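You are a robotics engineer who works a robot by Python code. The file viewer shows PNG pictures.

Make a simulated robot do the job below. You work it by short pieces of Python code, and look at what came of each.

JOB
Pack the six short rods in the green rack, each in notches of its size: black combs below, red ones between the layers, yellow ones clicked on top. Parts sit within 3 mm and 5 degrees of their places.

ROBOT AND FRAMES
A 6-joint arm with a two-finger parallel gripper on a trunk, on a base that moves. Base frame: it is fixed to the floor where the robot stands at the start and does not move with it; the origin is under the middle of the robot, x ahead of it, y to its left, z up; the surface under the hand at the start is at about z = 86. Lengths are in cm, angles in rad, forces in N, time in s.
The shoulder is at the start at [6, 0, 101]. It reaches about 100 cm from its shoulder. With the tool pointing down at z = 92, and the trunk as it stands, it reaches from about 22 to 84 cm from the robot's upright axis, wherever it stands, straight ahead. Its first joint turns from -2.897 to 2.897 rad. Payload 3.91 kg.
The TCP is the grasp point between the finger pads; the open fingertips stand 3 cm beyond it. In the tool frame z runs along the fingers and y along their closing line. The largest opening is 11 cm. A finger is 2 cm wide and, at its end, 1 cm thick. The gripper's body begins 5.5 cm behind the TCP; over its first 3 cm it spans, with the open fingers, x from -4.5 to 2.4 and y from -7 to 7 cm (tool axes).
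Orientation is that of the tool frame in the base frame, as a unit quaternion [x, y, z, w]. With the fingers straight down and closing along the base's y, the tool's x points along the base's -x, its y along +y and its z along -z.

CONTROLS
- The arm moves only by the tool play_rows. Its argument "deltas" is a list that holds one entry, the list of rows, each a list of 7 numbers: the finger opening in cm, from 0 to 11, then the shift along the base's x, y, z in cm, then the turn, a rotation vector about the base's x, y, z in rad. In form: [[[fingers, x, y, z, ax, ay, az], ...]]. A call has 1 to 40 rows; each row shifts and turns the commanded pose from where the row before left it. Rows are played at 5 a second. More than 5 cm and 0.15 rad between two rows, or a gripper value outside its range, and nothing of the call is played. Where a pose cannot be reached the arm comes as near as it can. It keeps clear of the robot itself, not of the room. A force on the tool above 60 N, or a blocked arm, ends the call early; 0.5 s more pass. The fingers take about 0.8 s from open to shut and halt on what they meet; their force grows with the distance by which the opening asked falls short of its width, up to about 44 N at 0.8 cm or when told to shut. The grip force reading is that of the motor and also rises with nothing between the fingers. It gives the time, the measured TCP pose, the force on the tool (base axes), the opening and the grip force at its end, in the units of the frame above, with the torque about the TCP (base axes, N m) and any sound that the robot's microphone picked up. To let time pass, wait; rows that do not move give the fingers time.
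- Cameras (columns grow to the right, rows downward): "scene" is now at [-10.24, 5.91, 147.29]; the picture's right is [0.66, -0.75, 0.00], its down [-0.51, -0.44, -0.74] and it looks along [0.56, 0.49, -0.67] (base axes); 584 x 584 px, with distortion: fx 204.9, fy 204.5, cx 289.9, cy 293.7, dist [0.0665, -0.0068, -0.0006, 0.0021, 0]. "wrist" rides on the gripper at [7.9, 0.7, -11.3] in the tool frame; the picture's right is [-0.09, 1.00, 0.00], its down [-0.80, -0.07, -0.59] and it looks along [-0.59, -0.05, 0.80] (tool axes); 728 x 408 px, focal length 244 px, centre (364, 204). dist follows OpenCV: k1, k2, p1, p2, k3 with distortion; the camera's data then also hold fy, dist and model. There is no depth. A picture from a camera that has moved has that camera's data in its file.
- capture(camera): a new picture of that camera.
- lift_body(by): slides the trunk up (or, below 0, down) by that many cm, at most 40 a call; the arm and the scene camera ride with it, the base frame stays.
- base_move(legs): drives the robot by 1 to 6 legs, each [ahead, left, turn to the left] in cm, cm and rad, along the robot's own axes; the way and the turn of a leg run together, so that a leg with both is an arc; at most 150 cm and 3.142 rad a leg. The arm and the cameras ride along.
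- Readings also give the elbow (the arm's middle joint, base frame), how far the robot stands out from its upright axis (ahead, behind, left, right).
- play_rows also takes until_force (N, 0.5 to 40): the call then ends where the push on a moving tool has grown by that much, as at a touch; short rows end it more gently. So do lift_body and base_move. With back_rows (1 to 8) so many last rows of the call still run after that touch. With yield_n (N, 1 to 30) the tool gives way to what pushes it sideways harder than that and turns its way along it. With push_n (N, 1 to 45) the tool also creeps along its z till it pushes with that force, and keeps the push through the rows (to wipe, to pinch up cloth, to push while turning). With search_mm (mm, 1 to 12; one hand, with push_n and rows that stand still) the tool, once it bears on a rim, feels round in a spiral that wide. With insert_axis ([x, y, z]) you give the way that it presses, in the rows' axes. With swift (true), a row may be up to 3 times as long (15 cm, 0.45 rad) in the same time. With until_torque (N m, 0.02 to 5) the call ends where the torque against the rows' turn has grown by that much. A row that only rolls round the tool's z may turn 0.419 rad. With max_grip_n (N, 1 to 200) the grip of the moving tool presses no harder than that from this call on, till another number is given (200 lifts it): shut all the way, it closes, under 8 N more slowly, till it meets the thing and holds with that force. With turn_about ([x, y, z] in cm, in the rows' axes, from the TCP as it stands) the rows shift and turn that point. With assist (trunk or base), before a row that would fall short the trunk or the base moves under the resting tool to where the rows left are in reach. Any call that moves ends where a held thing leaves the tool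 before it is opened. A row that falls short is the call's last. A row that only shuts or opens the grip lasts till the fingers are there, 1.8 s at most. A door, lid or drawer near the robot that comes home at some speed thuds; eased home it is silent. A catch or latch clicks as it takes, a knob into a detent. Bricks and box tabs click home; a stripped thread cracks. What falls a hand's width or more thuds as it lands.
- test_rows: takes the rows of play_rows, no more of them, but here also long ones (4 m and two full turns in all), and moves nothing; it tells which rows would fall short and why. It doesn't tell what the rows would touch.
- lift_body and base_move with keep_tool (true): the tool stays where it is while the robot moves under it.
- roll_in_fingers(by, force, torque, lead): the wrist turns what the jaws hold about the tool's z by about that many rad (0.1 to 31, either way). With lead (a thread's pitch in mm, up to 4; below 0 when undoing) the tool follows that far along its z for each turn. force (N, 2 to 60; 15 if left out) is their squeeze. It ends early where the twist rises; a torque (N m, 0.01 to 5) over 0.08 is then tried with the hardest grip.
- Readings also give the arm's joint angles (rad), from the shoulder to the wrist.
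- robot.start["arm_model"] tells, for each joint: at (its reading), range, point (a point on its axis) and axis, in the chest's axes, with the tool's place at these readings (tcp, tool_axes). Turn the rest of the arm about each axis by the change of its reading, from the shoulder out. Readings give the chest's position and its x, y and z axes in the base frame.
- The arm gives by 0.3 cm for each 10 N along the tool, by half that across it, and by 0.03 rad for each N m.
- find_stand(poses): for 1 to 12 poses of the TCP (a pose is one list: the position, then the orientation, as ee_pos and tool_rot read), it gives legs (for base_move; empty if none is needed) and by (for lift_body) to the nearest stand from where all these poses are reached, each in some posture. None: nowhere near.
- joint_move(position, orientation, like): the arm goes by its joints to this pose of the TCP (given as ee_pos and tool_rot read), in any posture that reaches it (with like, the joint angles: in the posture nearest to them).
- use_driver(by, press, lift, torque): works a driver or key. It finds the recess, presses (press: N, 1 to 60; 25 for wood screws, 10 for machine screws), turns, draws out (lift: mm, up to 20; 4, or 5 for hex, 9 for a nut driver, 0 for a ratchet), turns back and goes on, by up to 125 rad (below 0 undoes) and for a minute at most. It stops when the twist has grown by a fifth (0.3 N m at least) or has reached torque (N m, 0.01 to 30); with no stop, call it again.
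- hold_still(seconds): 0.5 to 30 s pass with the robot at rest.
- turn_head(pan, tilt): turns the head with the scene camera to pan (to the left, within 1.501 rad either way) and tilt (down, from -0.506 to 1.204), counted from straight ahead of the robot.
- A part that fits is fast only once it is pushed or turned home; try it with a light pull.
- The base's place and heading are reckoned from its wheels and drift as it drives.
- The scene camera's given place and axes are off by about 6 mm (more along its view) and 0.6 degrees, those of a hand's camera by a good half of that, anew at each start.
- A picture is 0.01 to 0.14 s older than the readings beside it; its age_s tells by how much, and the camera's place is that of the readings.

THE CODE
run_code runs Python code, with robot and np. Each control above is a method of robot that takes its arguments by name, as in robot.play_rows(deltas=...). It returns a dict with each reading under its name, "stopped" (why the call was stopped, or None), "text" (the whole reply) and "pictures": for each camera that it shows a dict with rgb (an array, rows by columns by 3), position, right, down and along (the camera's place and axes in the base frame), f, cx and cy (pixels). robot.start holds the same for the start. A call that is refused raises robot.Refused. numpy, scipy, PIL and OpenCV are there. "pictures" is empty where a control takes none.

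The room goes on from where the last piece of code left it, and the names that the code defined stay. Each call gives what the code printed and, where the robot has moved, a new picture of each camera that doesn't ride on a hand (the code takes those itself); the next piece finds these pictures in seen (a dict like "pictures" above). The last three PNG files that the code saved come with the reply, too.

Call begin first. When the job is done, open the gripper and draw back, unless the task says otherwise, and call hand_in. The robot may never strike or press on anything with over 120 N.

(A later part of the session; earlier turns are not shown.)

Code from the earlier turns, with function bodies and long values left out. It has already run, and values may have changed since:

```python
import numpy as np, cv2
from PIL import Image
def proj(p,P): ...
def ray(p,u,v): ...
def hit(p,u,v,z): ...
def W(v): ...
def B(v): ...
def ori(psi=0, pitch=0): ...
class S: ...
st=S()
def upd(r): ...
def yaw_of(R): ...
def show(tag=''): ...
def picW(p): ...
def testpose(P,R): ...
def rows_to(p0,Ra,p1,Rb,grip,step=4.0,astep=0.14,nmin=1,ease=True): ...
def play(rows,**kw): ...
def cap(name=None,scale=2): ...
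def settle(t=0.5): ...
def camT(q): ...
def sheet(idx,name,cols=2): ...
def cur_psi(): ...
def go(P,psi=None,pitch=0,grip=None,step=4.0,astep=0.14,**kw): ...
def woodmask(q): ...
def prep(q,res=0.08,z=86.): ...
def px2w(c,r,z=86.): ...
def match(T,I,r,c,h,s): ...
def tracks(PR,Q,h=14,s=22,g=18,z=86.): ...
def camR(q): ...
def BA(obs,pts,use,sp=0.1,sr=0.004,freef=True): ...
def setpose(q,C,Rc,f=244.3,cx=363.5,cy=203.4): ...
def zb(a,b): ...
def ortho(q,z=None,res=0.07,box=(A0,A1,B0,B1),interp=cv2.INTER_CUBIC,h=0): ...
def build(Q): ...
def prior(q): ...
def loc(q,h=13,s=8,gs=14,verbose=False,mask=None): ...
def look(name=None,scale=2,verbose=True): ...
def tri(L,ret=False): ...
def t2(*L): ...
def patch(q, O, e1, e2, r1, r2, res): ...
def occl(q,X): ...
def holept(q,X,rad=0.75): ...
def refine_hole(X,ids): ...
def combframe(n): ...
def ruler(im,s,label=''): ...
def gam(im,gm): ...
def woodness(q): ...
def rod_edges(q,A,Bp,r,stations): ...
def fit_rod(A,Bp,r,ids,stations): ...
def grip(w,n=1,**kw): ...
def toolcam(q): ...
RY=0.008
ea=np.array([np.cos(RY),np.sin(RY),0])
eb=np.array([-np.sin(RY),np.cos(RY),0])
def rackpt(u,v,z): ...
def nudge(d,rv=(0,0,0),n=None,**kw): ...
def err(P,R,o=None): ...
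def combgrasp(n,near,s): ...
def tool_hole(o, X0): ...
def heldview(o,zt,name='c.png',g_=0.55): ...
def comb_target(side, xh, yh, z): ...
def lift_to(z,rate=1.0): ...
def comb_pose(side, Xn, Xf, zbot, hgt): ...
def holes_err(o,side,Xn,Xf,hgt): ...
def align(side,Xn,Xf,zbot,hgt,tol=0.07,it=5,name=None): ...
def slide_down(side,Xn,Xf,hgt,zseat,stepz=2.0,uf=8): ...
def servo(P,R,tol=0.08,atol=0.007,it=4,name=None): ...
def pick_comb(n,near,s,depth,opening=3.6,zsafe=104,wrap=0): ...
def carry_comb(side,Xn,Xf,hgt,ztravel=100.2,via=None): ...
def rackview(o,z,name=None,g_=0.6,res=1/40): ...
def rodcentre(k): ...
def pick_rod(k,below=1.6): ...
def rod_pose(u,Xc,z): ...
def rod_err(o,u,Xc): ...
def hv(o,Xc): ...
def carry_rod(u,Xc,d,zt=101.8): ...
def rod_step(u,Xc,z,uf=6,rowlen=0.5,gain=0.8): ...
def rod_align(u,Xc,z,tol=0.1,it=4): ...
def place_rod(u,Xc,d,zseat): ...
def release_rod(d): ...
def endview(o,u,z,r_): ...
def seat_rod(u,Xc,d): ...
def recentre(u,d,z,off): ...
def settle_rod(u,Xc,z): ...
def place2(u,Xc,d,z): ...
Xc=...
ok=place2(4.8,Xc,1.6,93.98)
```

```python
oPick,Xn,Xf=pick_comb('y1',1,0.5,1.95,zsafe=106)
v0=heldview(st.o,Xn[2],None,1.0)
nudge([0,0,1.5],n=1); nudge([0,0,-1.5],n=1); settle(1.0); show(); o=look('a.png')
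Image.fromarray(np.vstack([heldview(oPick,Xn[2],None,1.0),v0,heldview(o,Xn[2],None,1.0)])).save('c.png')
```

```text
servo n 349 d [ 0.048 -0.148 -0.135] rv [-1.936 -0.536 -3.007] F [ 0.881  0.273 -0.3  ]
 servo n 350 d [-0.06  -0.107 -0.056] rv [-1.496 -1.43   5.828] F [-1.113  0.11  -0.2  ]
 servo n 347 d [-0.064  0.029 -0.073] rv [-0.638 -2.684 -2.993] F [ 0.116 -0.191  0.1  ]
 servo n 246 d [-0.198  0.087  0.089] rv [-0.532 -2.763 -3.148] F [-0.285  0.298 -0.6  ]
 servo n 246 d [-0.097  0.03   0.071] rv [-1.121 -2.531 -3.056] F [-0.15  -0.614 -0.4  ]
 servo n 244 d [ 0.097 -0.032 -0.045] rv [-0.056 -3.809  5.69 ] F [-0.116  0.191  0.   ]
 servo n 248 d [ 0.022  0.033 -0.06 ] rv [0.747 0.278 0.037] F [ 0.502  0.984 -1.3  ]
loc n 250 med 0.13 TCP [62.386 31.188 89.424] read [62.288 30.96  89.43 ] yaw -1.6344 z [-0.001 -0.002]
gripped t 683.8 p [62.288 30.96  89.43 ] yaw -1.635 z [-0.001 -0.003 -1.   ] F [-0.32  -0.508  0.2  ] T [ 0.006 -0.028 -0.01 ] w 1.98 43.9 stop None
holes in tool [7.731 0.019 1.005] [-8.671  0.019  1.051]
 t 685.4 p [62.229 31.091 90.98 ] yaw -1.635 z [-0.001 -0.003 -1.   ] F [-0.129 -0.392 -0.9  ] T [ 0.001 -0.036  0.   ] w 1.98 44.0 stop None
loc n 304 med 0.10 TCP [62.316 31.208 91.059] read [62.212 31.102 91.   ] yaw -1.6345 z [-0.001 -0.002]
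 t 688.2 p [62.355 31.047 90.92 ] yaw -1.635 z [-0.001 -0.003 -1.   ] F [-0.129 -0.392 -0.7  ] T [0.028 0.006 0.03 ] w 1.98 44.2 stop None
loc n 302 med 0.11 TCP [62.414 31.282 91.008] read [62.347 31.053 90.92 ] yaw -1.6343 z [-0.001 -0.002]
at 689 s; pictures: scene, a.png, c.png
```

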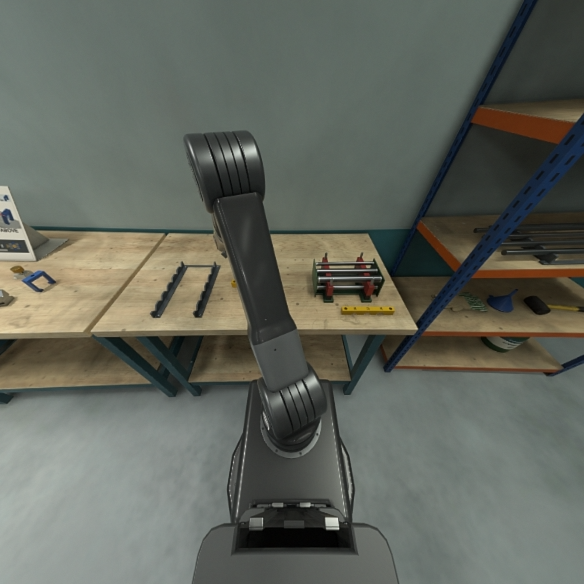

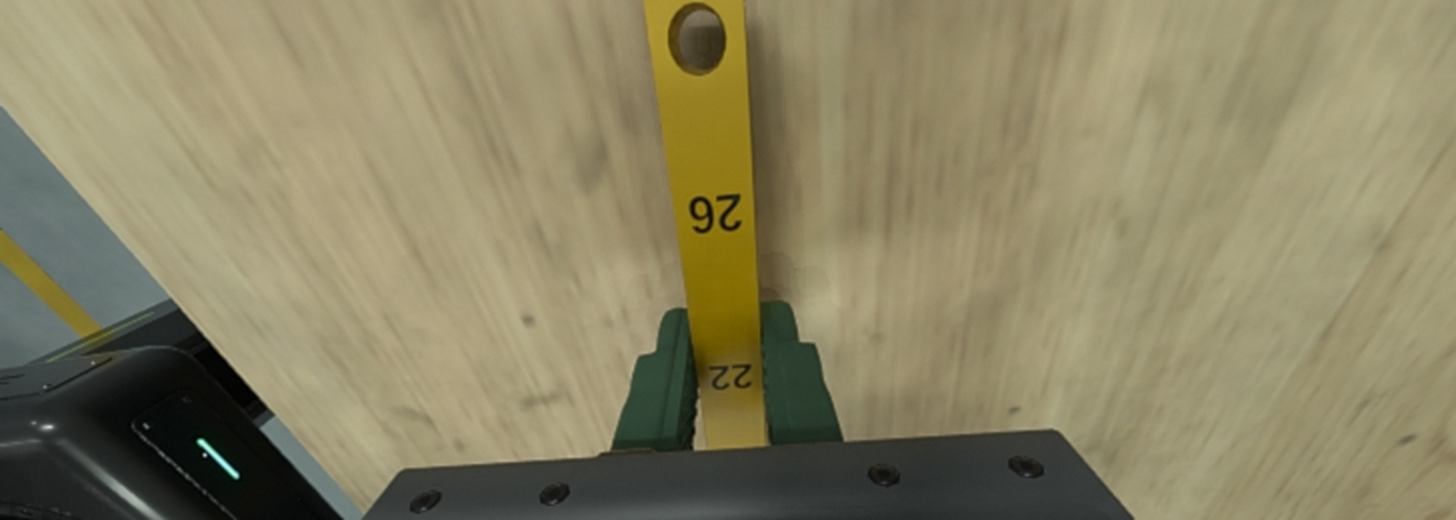

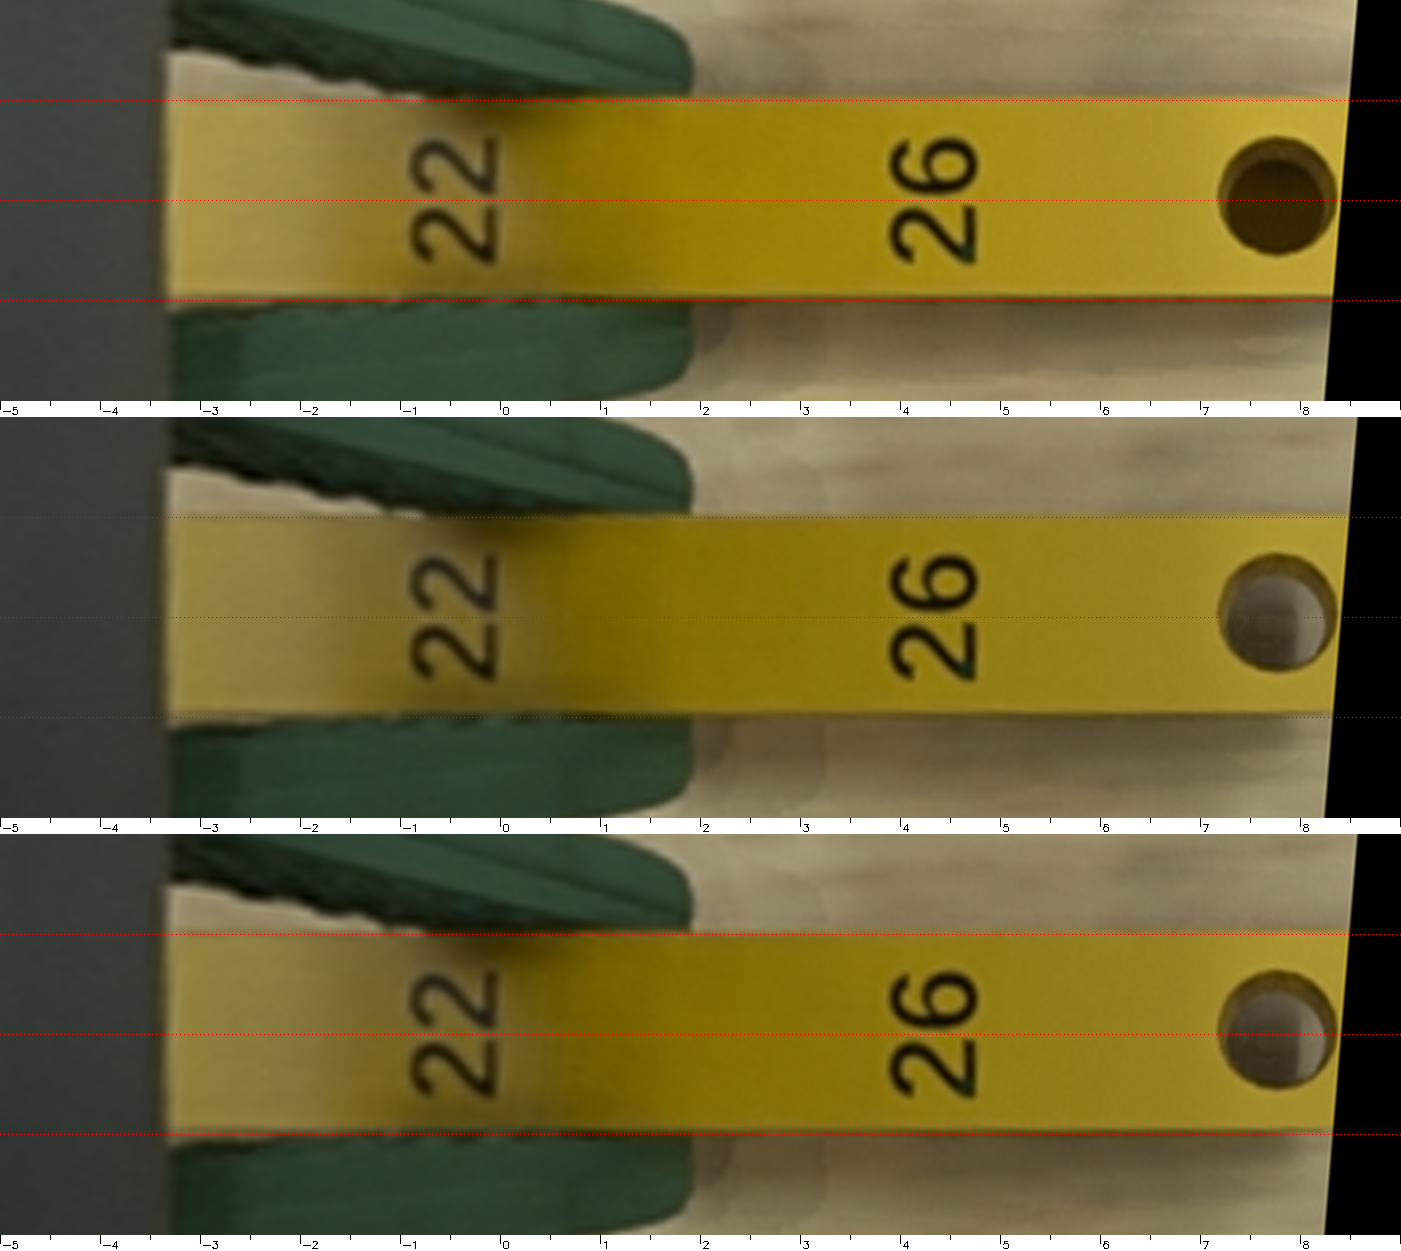

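```python
Xn=np.array([7.77,-0.04,1.01]); Xf=np.array([-8.63,-0.04,1.05]); HG=2.58
def sounds(r): return [l for l in r['text'].split('\n') if any(w in l.lower() for w in('sound','hear','click','thud','snap','crack'))]
def yellow_on(side):
    o=carry_comb(side,Xn,Xf,HG); v0=heldview(o,Xn[2],None,1.0)
    align(side,Xn,Xf,98.1,HG,tol=0.09,it=4)
    r=nudge([0,0,-2.0],n=5,until_force=6); show(); o=look(); E=holes_err(o,side,Xn,Xf,HG); print(E,sounds(r))
    if not r['stopped']:
        zt=95.27+(Xn[2]+Xf[2])/2+HG-3
        d=-E.mean(0)*0.5; d[2]=zt-E[:,2].mean()
        r=nudge(d,n=8,until_force=6); show(); o=look(); print(holes_err(o,side,Xn,Xf,HG),sounds(r))
    look('a.png')
    Image.fromarray(np.vstack([v0,heldview(o,Xn[2],None,1.0)])).save('c.png')
yellow_on(1)
```

```text
loc n 451 med 0.08 TCP [ 64.322   0.953 103.593] read [ 64.213   1.007 103.55 ] yaw 0.0060 z [0.001 0.002]
 t 697.9 p [ 64.213   1.007 103.55 ] yaw 0.004 z [ 0.001  0.004 -1.   ] F [ 0.194  1.059 -1.   ] T [-0.024 -0.02   0.01 ] w 1.98 44.2 stop None
[[ 0.075  0.238 99.997]
 [ 0.075  0.205 99.969]]
 n 440 holes [ 0.078  0.234 99.997] [ 0.078  0.201 99.965] rv [-1.717  0.484  1.995] F [-0.138 -0.031 -0.7  ]
 n 351 holes [-0.045 -0.082 98.279] [-0.045 -0.116 98.248] rv [-1.417  0.531  2.056] F [-0.116  0.191 -1.3  ]
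 n 347 holes [-0.025  0.077 98.072] [-0.025  0.043 98.039] rv [-1.4    0.463  2.04 ] F [-0.596 -0.57   0.   ]
 t 702.6 p [64.318  0.705 99.67 ] yaw 0.006 z [ 0.003 -0.005 -1.   ] F [-0.364 -4.143  0.9  ] T [-0.083 -0.019  0.01 ] w 1.98 43.9 stop None
loc n 262 med 0.09 TCP [64.368  0.792 99.716] read [64.318  0.705 99.66 ] yaw 0.0059 z [ 0.001 -0.003]
[[ 0.123  0.063 96.117]
 [ 0.123  0.028 96.096]] []
 t 705.1 p [64.308  0.652 99.4  ] yaw 0.004 z [ 0.  0. -1.] F [-1.106 -1.194 -0.2  ] T [-0.092  0.023  0.   ] w 1.98 44.2 stop None
loc n 262 med 0.08 TCP [64.313  0.781 99.408] read [64.308  0.652 99.39 ] yaw 0.0060 z [-0. -0.]
[[ 0.063  0.06  95.82 ]
 [ 0.063  0.027 95.776]] []
loc n 253 med 0.09 TCP [64.315  0.78  99.405] read [64.308  0.652 99.39 ] yaw 0.0059 z [-0.  0.]
at 706 s; pictures: scene, a.png, c.png
```

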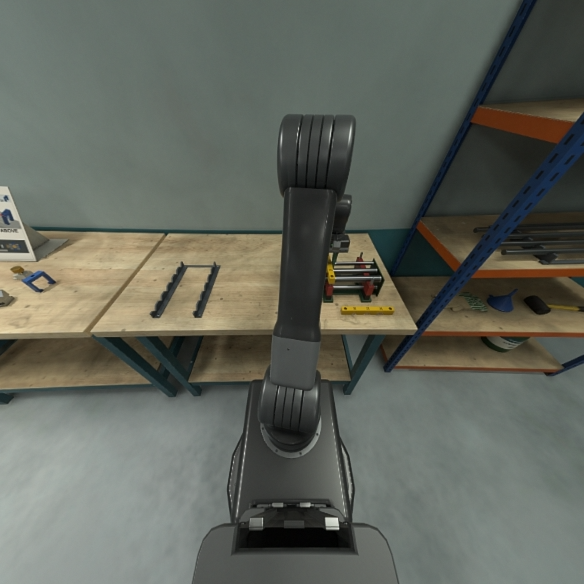

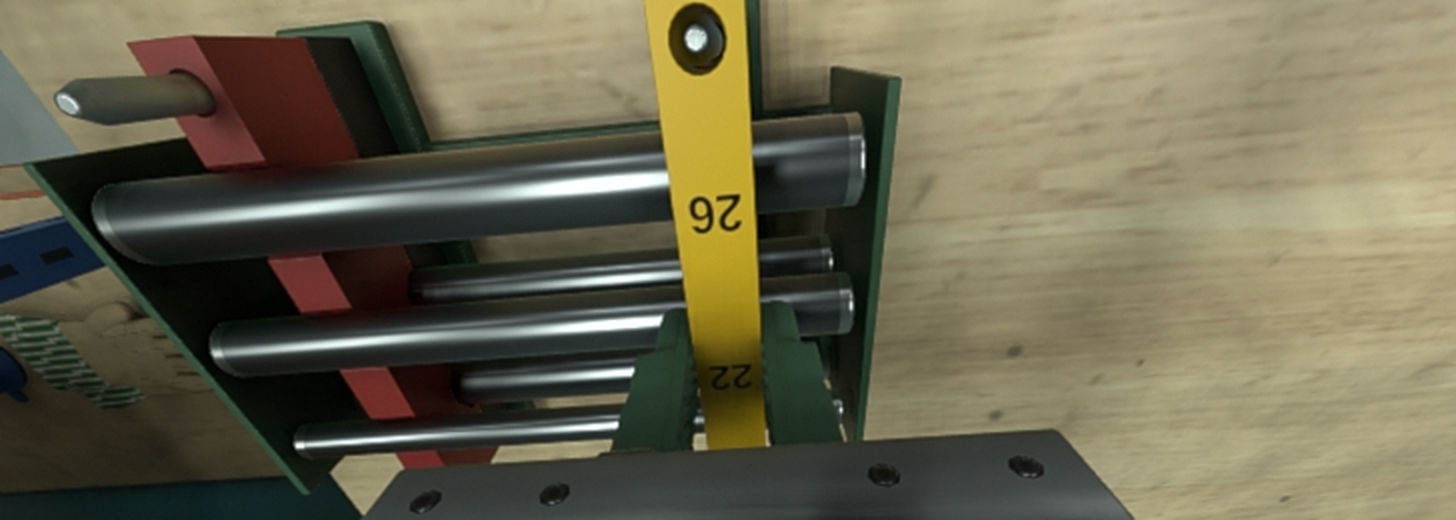

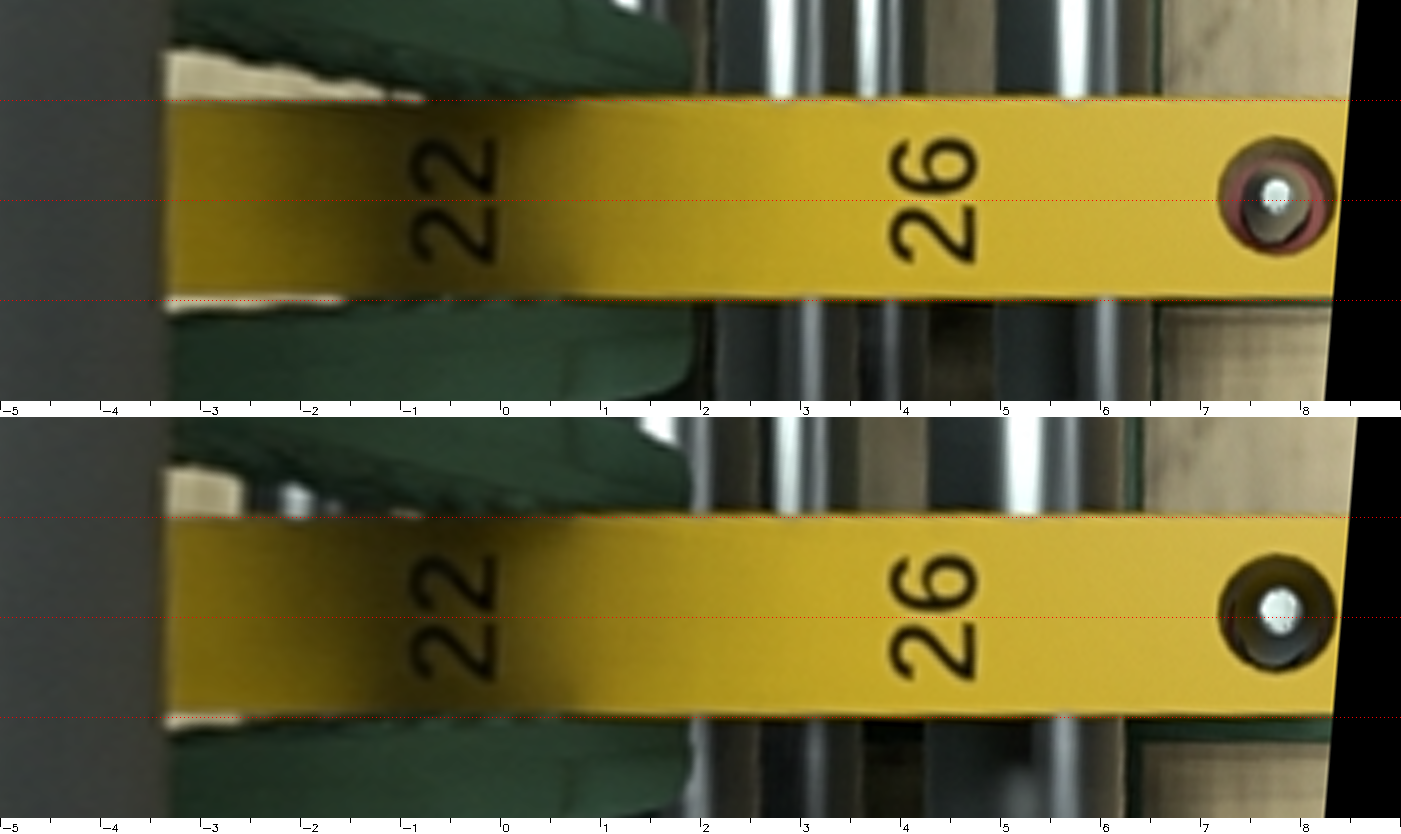

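```python
def yellow_down(side):
    E=holes_err(st.o,side,Xn,Xf,HG); zt=95.27-((Xn[2]+Xf[2])/2+HG-3)
    d=-E.mean(0)*0.5; d[2]=zt-E[:,2].mean()
    r=nudge(d,n=8,until_force=6); show(); o=look(); print(holes_err(o,side,Xn,Xf,HG),sounds(r))
yellow_down(1)
r=grip(3.4); print(sounds(r)); r=settle(); print(sounds(r)); o=look('a.png')
lift_to(102.5,1.0); o=look('b.png')
def topwidth(o,side,z,name=None):
    im,s_,t_=patch(o,rackpt(0,side*7.53,z),ea,eb,(-10,10),(-1.5,1.5),1/70); im=gam(im,0.9)
    for y in(-1,1): im[int(round((y+1.5)*70)),::5]=[255,0,0]
    for x in(-9.5,-8.2,-4.8,0,4.8,8.2,9.5): im[::4,int(round((x+10)*70))]=[255,0,0]
    return ruler(im,s_)
go([62,-4,108],-np.pi/2+0.8); go([64.7,-4,108],np.pi/2); o=look(); 
Image.fromarray(topwidth(o,1,96.56)).save('c.png')
```

```text
t 708.1 p [64.319  0.763 98.31 ] yaw 0.004 z [ 0.  0. -1.] F [ 0.31  -2.322  0.2  ] T [-0.072 -0.002  0.05 ] w 1.98 44.1 stop None
loc n 217 med 0.10 TCP [64.247  0.782 98.288] read [64.319  0.763 98.31 ] yaw 0.0060 z [0.002 0.   ]
[[ 0.003  0.062 94.685]
 [ 0.003  0.029 94.672]] []
[]
[]
loc n 213 med 0.10 TCP [64.261  0.829 98.265] read [64.332  0.802 98.29 ] yaw 0.0058 z [0.001 0.001]
loc n 384 med 0.09 TCP [ 64.308   0.83  102.396] read [ 64.17    0.656 102.35 ] yaw 0.0060 z [0. 0.]
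loc n 476 med 0.07 TCP [ 64.82   -3.929 107.923] read [ 64.765  -4.009 107.98 ] yaw 1.5665 z [0.003 0.01 ]
at 719 s; pictures: scene, a.png, b.png, c.png
```

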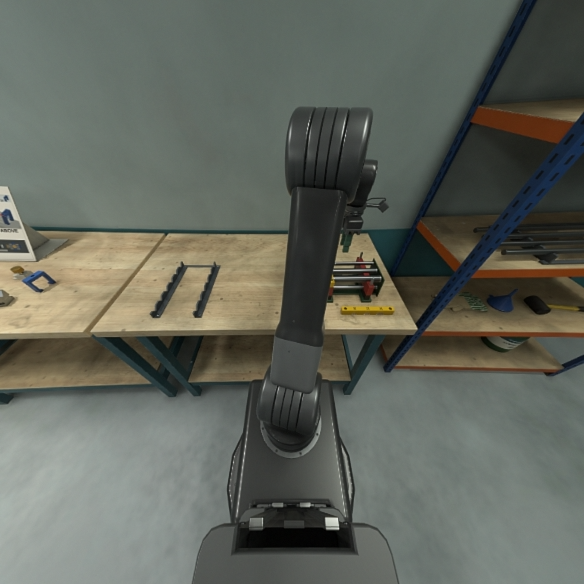

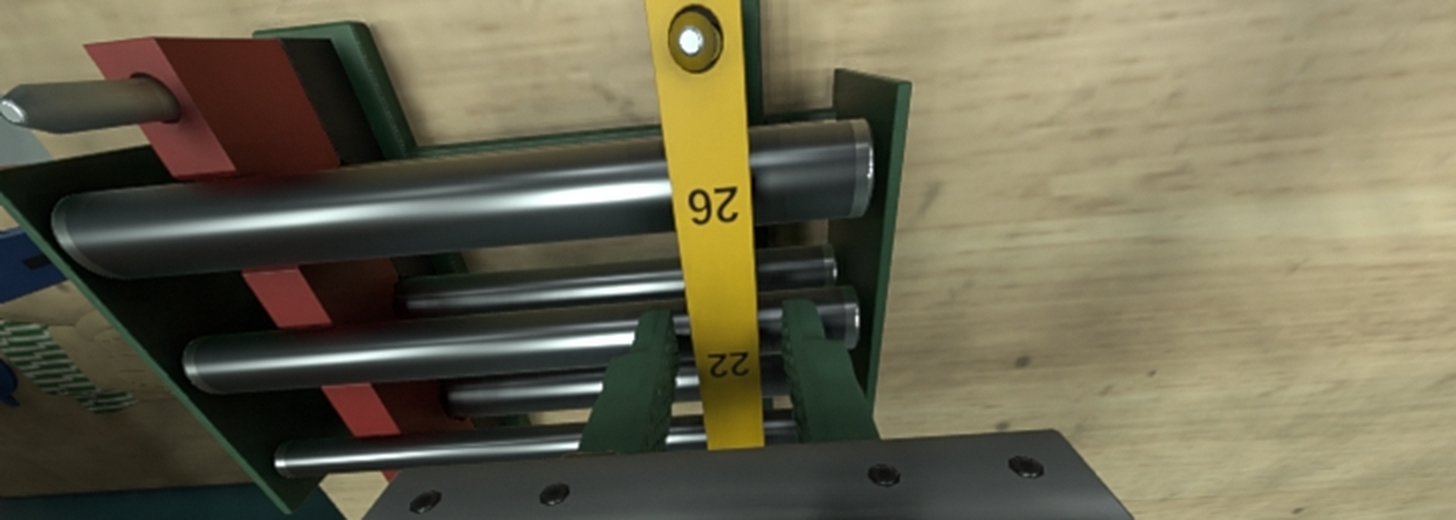

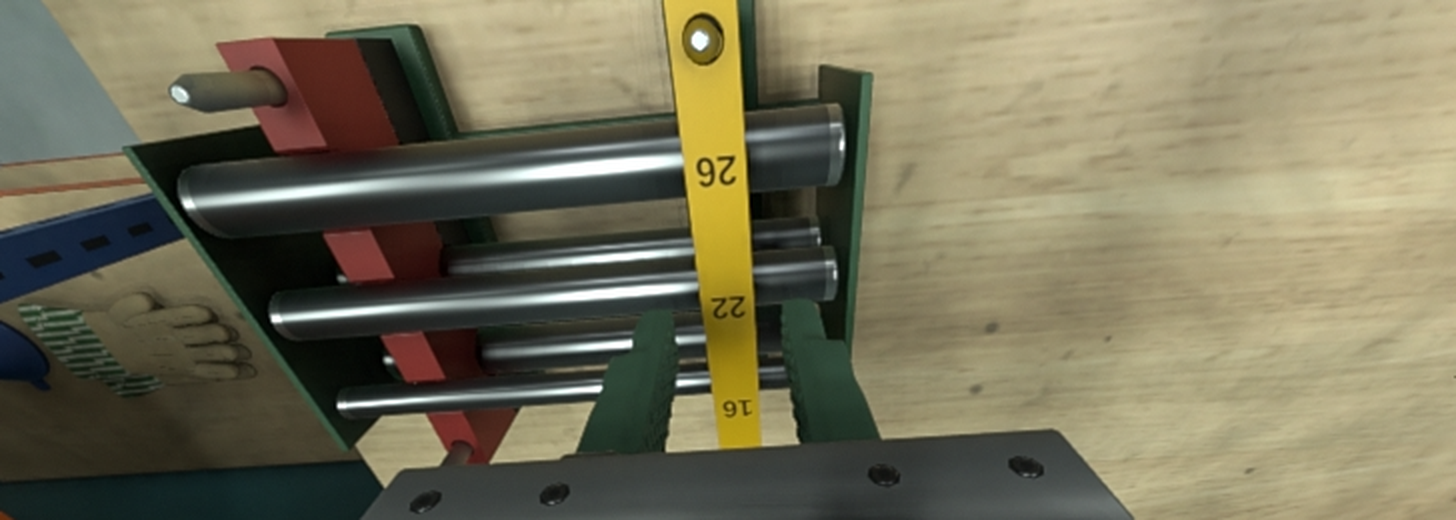

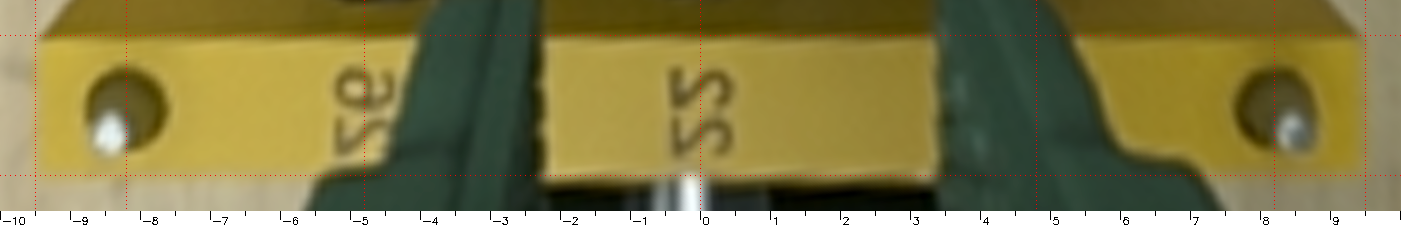

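```python
def press(side,u,fmax=32,psi=RY,approach=True):
    P=rackpt(u,side*7.53,96.56+3)
    go([P[0],P[1],103.5],psi,grip=0.5); 
    servo(P+[0,0,1.6],ori(psi),tol=0.12,atol=0.01,it=3)
    r=nudge([0,0,-2.0],n=14,until_force=4); o=look(verbose=False); print('touch tip z',o['TP'][2]-3,st.F,sounds(r))
    heard=[]
    for k in range(12):
        r=nudge([0,0,-0.15]); s1=sounds(r); o=look(verbose=False); s2=sounds(st.r); heard+=s1+s2
        print(' tip z %.3f'%(o['TP'][2]-3),o['TP'][:2],st.F,s1,s2)
        if heard or st.F[2]>fmax: break
    print(r['text'])
    return heard
h=press(1,0); look('a.png')
```

```text
servo n 435 d [-0.02  -0.36  -2.255] rv [-3.801 -9.757 -8.219] F [-0.94   0.947  0.1  ]
 servo n 346 d [ 0.088 -0.1   -0.223] rv [1.377 2.524 0.632] F [-0.89   0.088  0.2  ]
 servo n 335 d [-0.032  0.039 -0.136] rv [1.273 2.525 0.54 ] F [ 0.338 -0.213 -0.6  ]
STOPPED stopped in row 14: the force on the tool changed by as much as was asked; the commanded pose now lies on the row's line, as far along as the tool got
touch tip z 96.83713347547058 [ 0.624 -0.511  0.8  ] ['heard: snap']
 tip z 96.832 [64.645  0.621] [-0.006  1.304  4.7  ] [] []
 tip z 96.823 [64.655  0.618] [-2.476  1.323  6.7  ] [] []
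 tip z 96.824 [64.653  0.616] [-2.2    1.385 10.2  ] [] []
 tip z 96.827 [64.653  0.619] [-2.401  1.63  15.9  ] [] []
 tip z 96.828 [64.658  0.621] [-3.965 -0.103 16.2  ] [] []
 tip z 96.825 [64.649  0.624] [-2.062  1.417 19.1  ] [] []
 tip z 96.827 [64.649  0.622] [-1.683  0.705 24.1  ] [] []
 tip z 96.828 [64.646  0.627] [-2.858  1.091 28.3  ] [] []
 tip z 96.829 [64.657  0.621] [-3.695  1.263 30.1  ] [] []
 tip z 96.829 [64.644  0.625] [-2.592  1.514 34.6  ] [] []
time: 736.5
ee_pos: [54.22, 34.94, 99.79]
tool_rot: [-0.281, 0.96, -0.001, 0.002]
force: [-1.5, -1.2, 34.8]
ft_torque: [-0.05, 0.33, -0.04]
grip_width: 0.54
grasp_force: 0.5
joint angles: [0.176, 0.607, 0.0, 1.372, -0.002, 1.157, -0.18]
elbow: [23.4, 29.32, 139.06]
joints allow a turn about the tool's z of: [3.142, -2.793]
trunk travel left (down, up): [-42.5, 11.5]
robot x, y, heading: [-0.65, 17.95, 0.564]
stands out: [61.2, 28.0, 28.0, 28.0]
chest position: [-1.04, 18.26, 100.99]
chest axes: [[0.8445, 0.5356, 0.0012], [-0.5356, 0.8445, -0.0003], [-0.0012, -0.0004, 1.0]]
head pan, tilt: [0.0, 0.801]
loc n 279 med 0.08 TCP [64.643  0.625 99.83 ] read [64.499  0.673 99.79 ] yaw 0.0076 z [ 0.006 -0.001]
at 738 s; pictures: scene, a.png
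```

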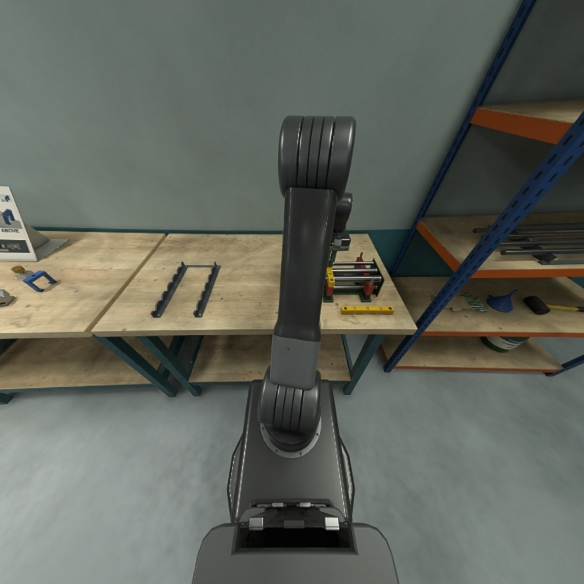

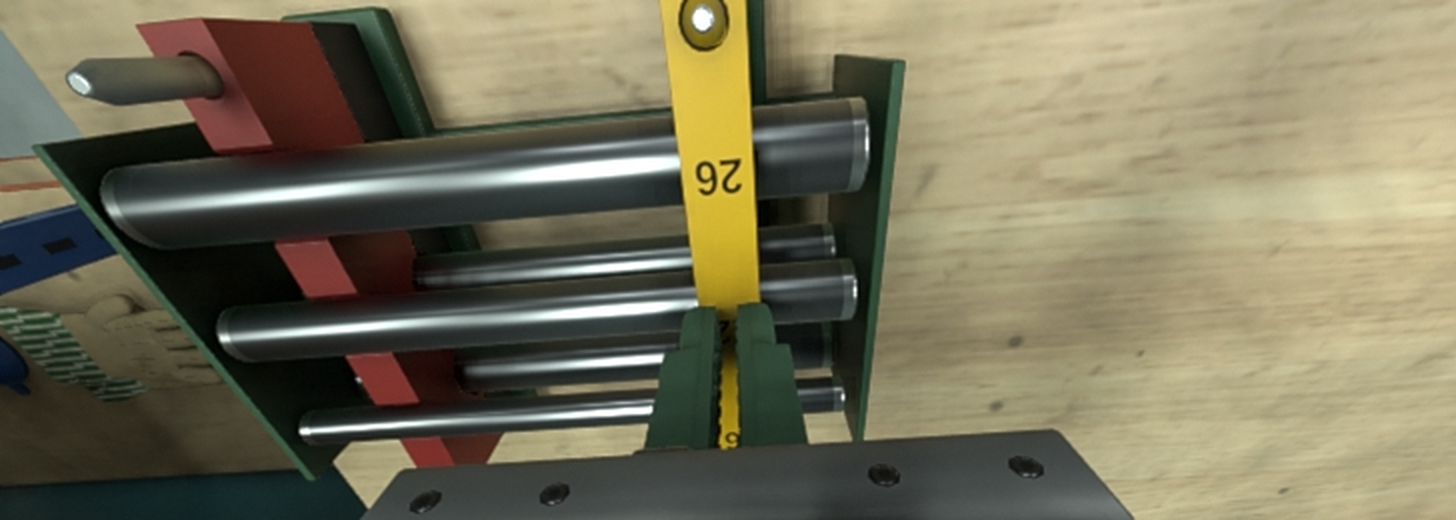

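```python
nudge([0,0,2.5],n=5); show(); lift_to(106,2.0); grip(11.0)
go([64.7,-3,106],np.pi/2); oA=look('a.png')
go([64.7,4,106],-np.pi/2); oB=look('b.png')
def sideview(o,side,sg,res=1/70):
    im,s_,t_=patch(o,rackpt(0,side*7.53+sg*1.0,97.6),ea,[0,0,-1],(-10,10),(0,5.0),res); im=gam(im,0.7)
    for z in(96.56,93.98): im[int(round((97.6-z)/res)),::5]=[255,255,255]
    return ruler(im,s_)
Image.fromarray(np.vstack([topwidth(oA,1,96.56),topwidth(oB,1,96.56),sideview(oA,1,-1),sideview(oB,1,1)])).save('c.png')
```

```text
t 739.0 p [ 64.678   0.525 100.86 ] yaw 0.008 z [ 0.001 -0.002 -1.   ] F [-0.332 -1.091  1.1  ] T [-0.003  0.014 -0.03 ] w 0.54 0.1 stop None
loc n 384 med 0.07 TCP [ 64.606  -2.926 105.942] read [ 64.528  -2.902 105.92 ] yaw 1.5753 z [-0.003  0.006]
loc n 436 med 0.08 TCP [ 64.976   4.053 106.012] read [ 64.823   4.003 105.97 ] yaw -1.5705 z [-0.01   0.002]
at 751 s; pictures: scene, a.png, b.png, c.png
```

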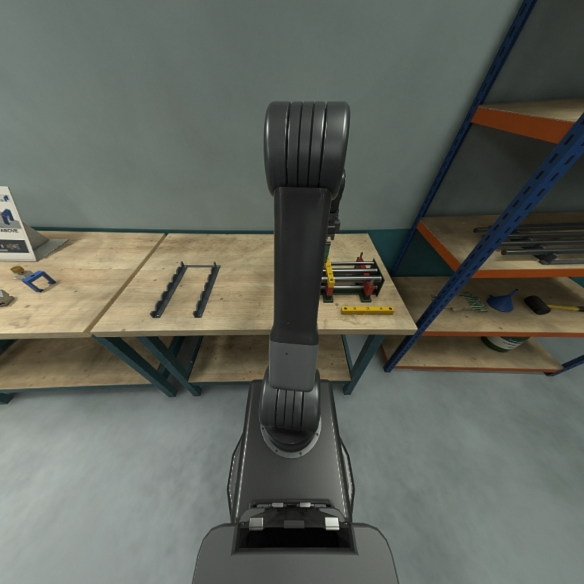

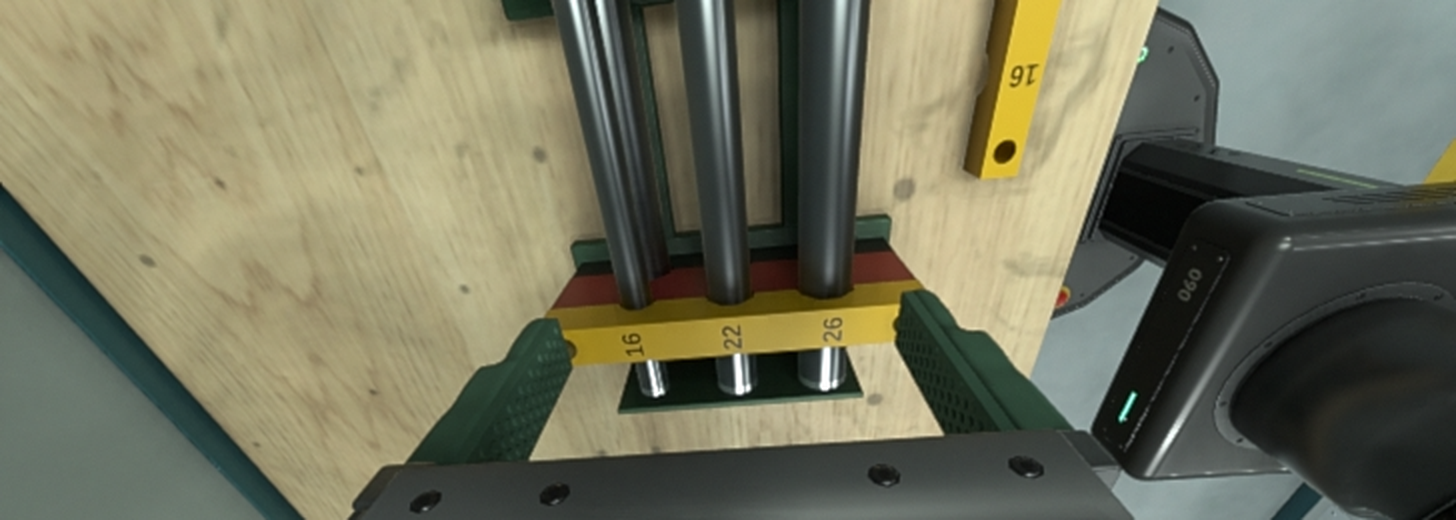

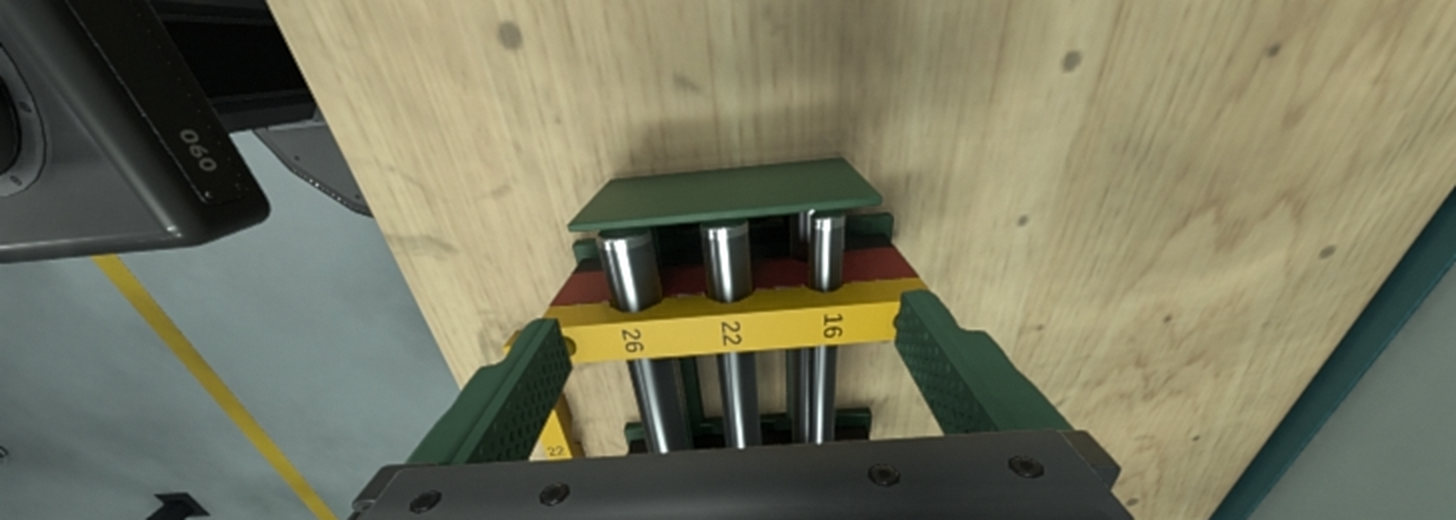

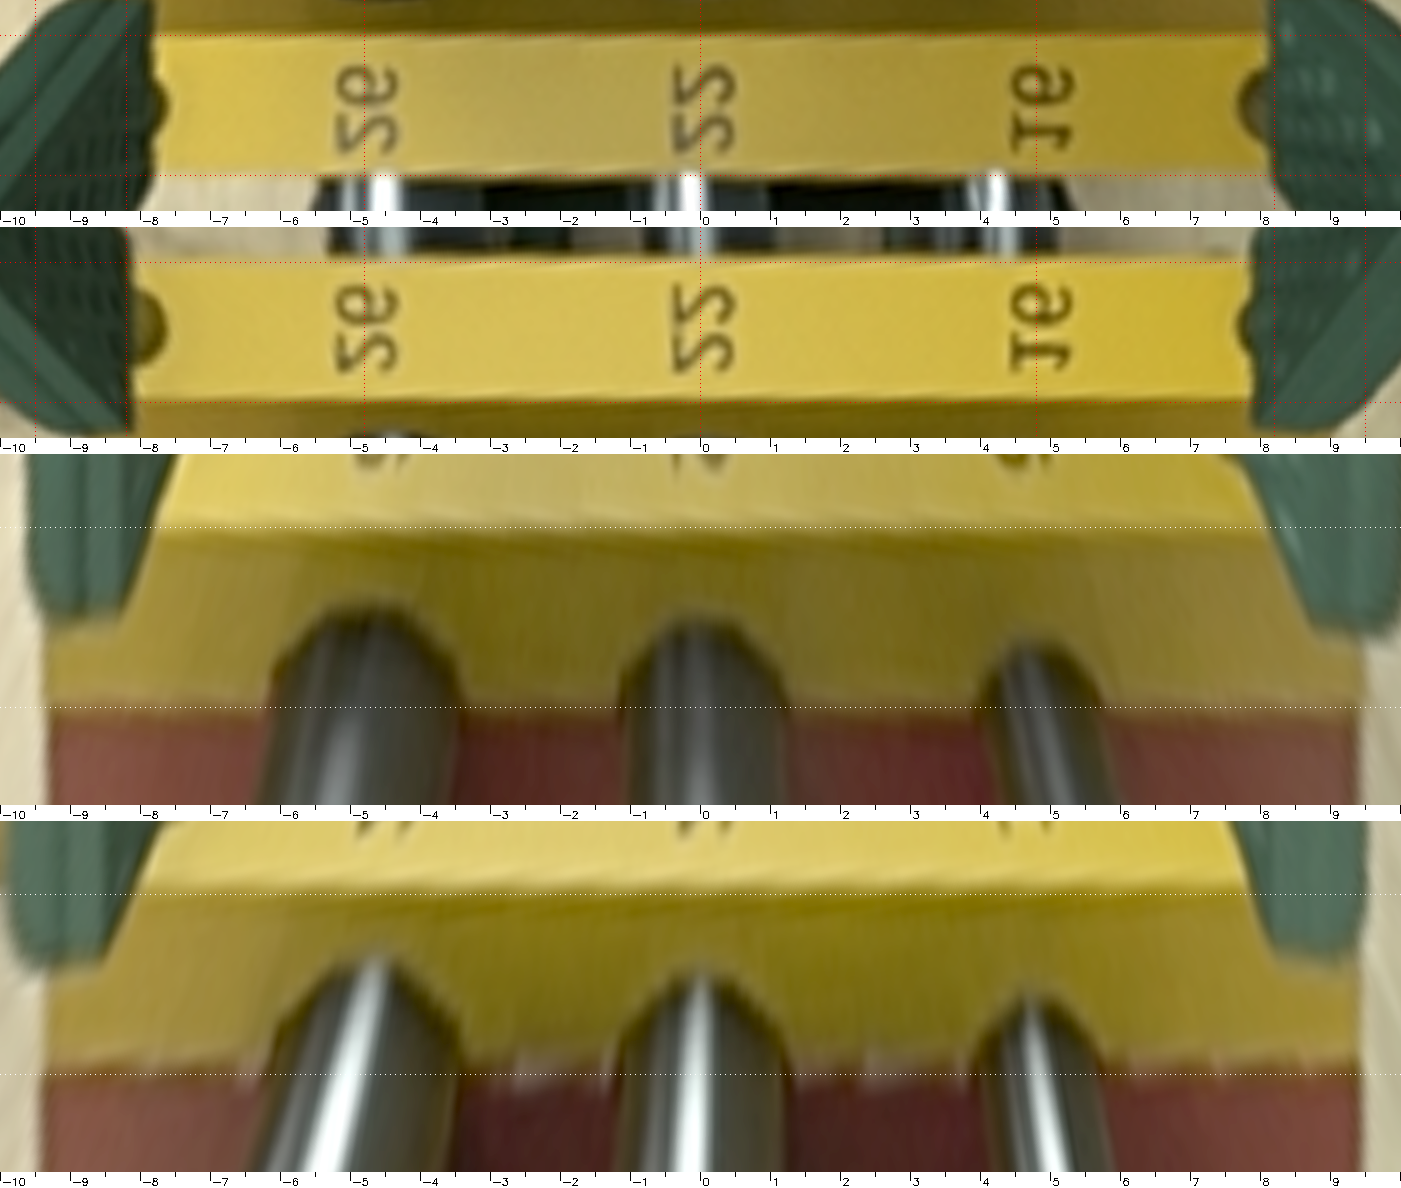

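```python
go([56,-6,107],0)
oPick,Xn,Xf=pick_comb('y2',0,0.5,1.8,zsafe=106)
v0=heldview(st.o,Xn[2],None,1.0)
nudge([0,0,1.5],n=1); nudge([0,0,-1.5],n=1); settle(1.0); show(); o=look('a.png')
Image.fromarray(np.vstack([heldview(oPick,Xn[2],None,1.0),v0,heldview(o,Xn[2],None,1.0)])).save('c.png')
```

```text
servo n 29 d [-0.043  0.079 -0.091] rv [ 2.027 -0.004  4.866] F [-0.276 -0.063  0.   ]
 servo n 19 d [-0.044  0.004 -0.182] rv [ 0.62  -2.632  6.877] F [ 0.116 -0.191  0.3  ]
 servo n 19 d [-0.114 -0.024 -0.004] rv [ 0.339 -4.26  -4.089] F [ 0.013  0.583 -0.8  ]
 servo n 16 d [-0.    -0.071  0.03 ] rv [ 0.958 -3.626 -4.749] F [-0.558  1.179  0.6  ]
loc n 24 med 0.28 TCP [ 49.654 -13.489  89.599] read [ 49.571 -13.537  89.5  ] yaw 1.5692 z [0.001 0.003]
gripped t 764.9 p [ 49.571 -13.537  89.5  ] yaw 1.569 z [ 0.003 -0.001 -1.   ] F [-0.329 -0.147  1.   ] T [-0.238 -0.039 -0.05 ] w 1.97 43.8 stop None
holes in tool [ 7.695 -0.002  1.216] [-8.708  0.036  1.247]
 t 766.6 p [ 49.562 -13.438  90.99 ] yaw 1.569 z [ 0.  0. -1.] F [ 0.279  1.006 -1.3  ] T [0.019 0.012 0.01 ] w 1.97 43.1 stop None
loc n 32 med 0.39 TCP [ 49.671 -13.421  90.947] read [ 49.562 -13.438  90.99 ] yaw 1.5703 z [0.001 0.002]
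 t 769.4 p [ 49.641 -13.558  91.1  ] yaw 1.569 z [ 0.  0. -1.] F [-0.182 -0.476 -0.4  ] T [-0.002 -0.022 -0.04 ] w 1.97 43.8 stop None
loc n 32 med 0.39 TCP [ 49.622 -13.468  90.965] read [ 49.641 -13.558  91.1  ] yaw 1.5711 z [ 0.002 -0.001]
at 770 s; pictures: scene, a.png, c.png
```

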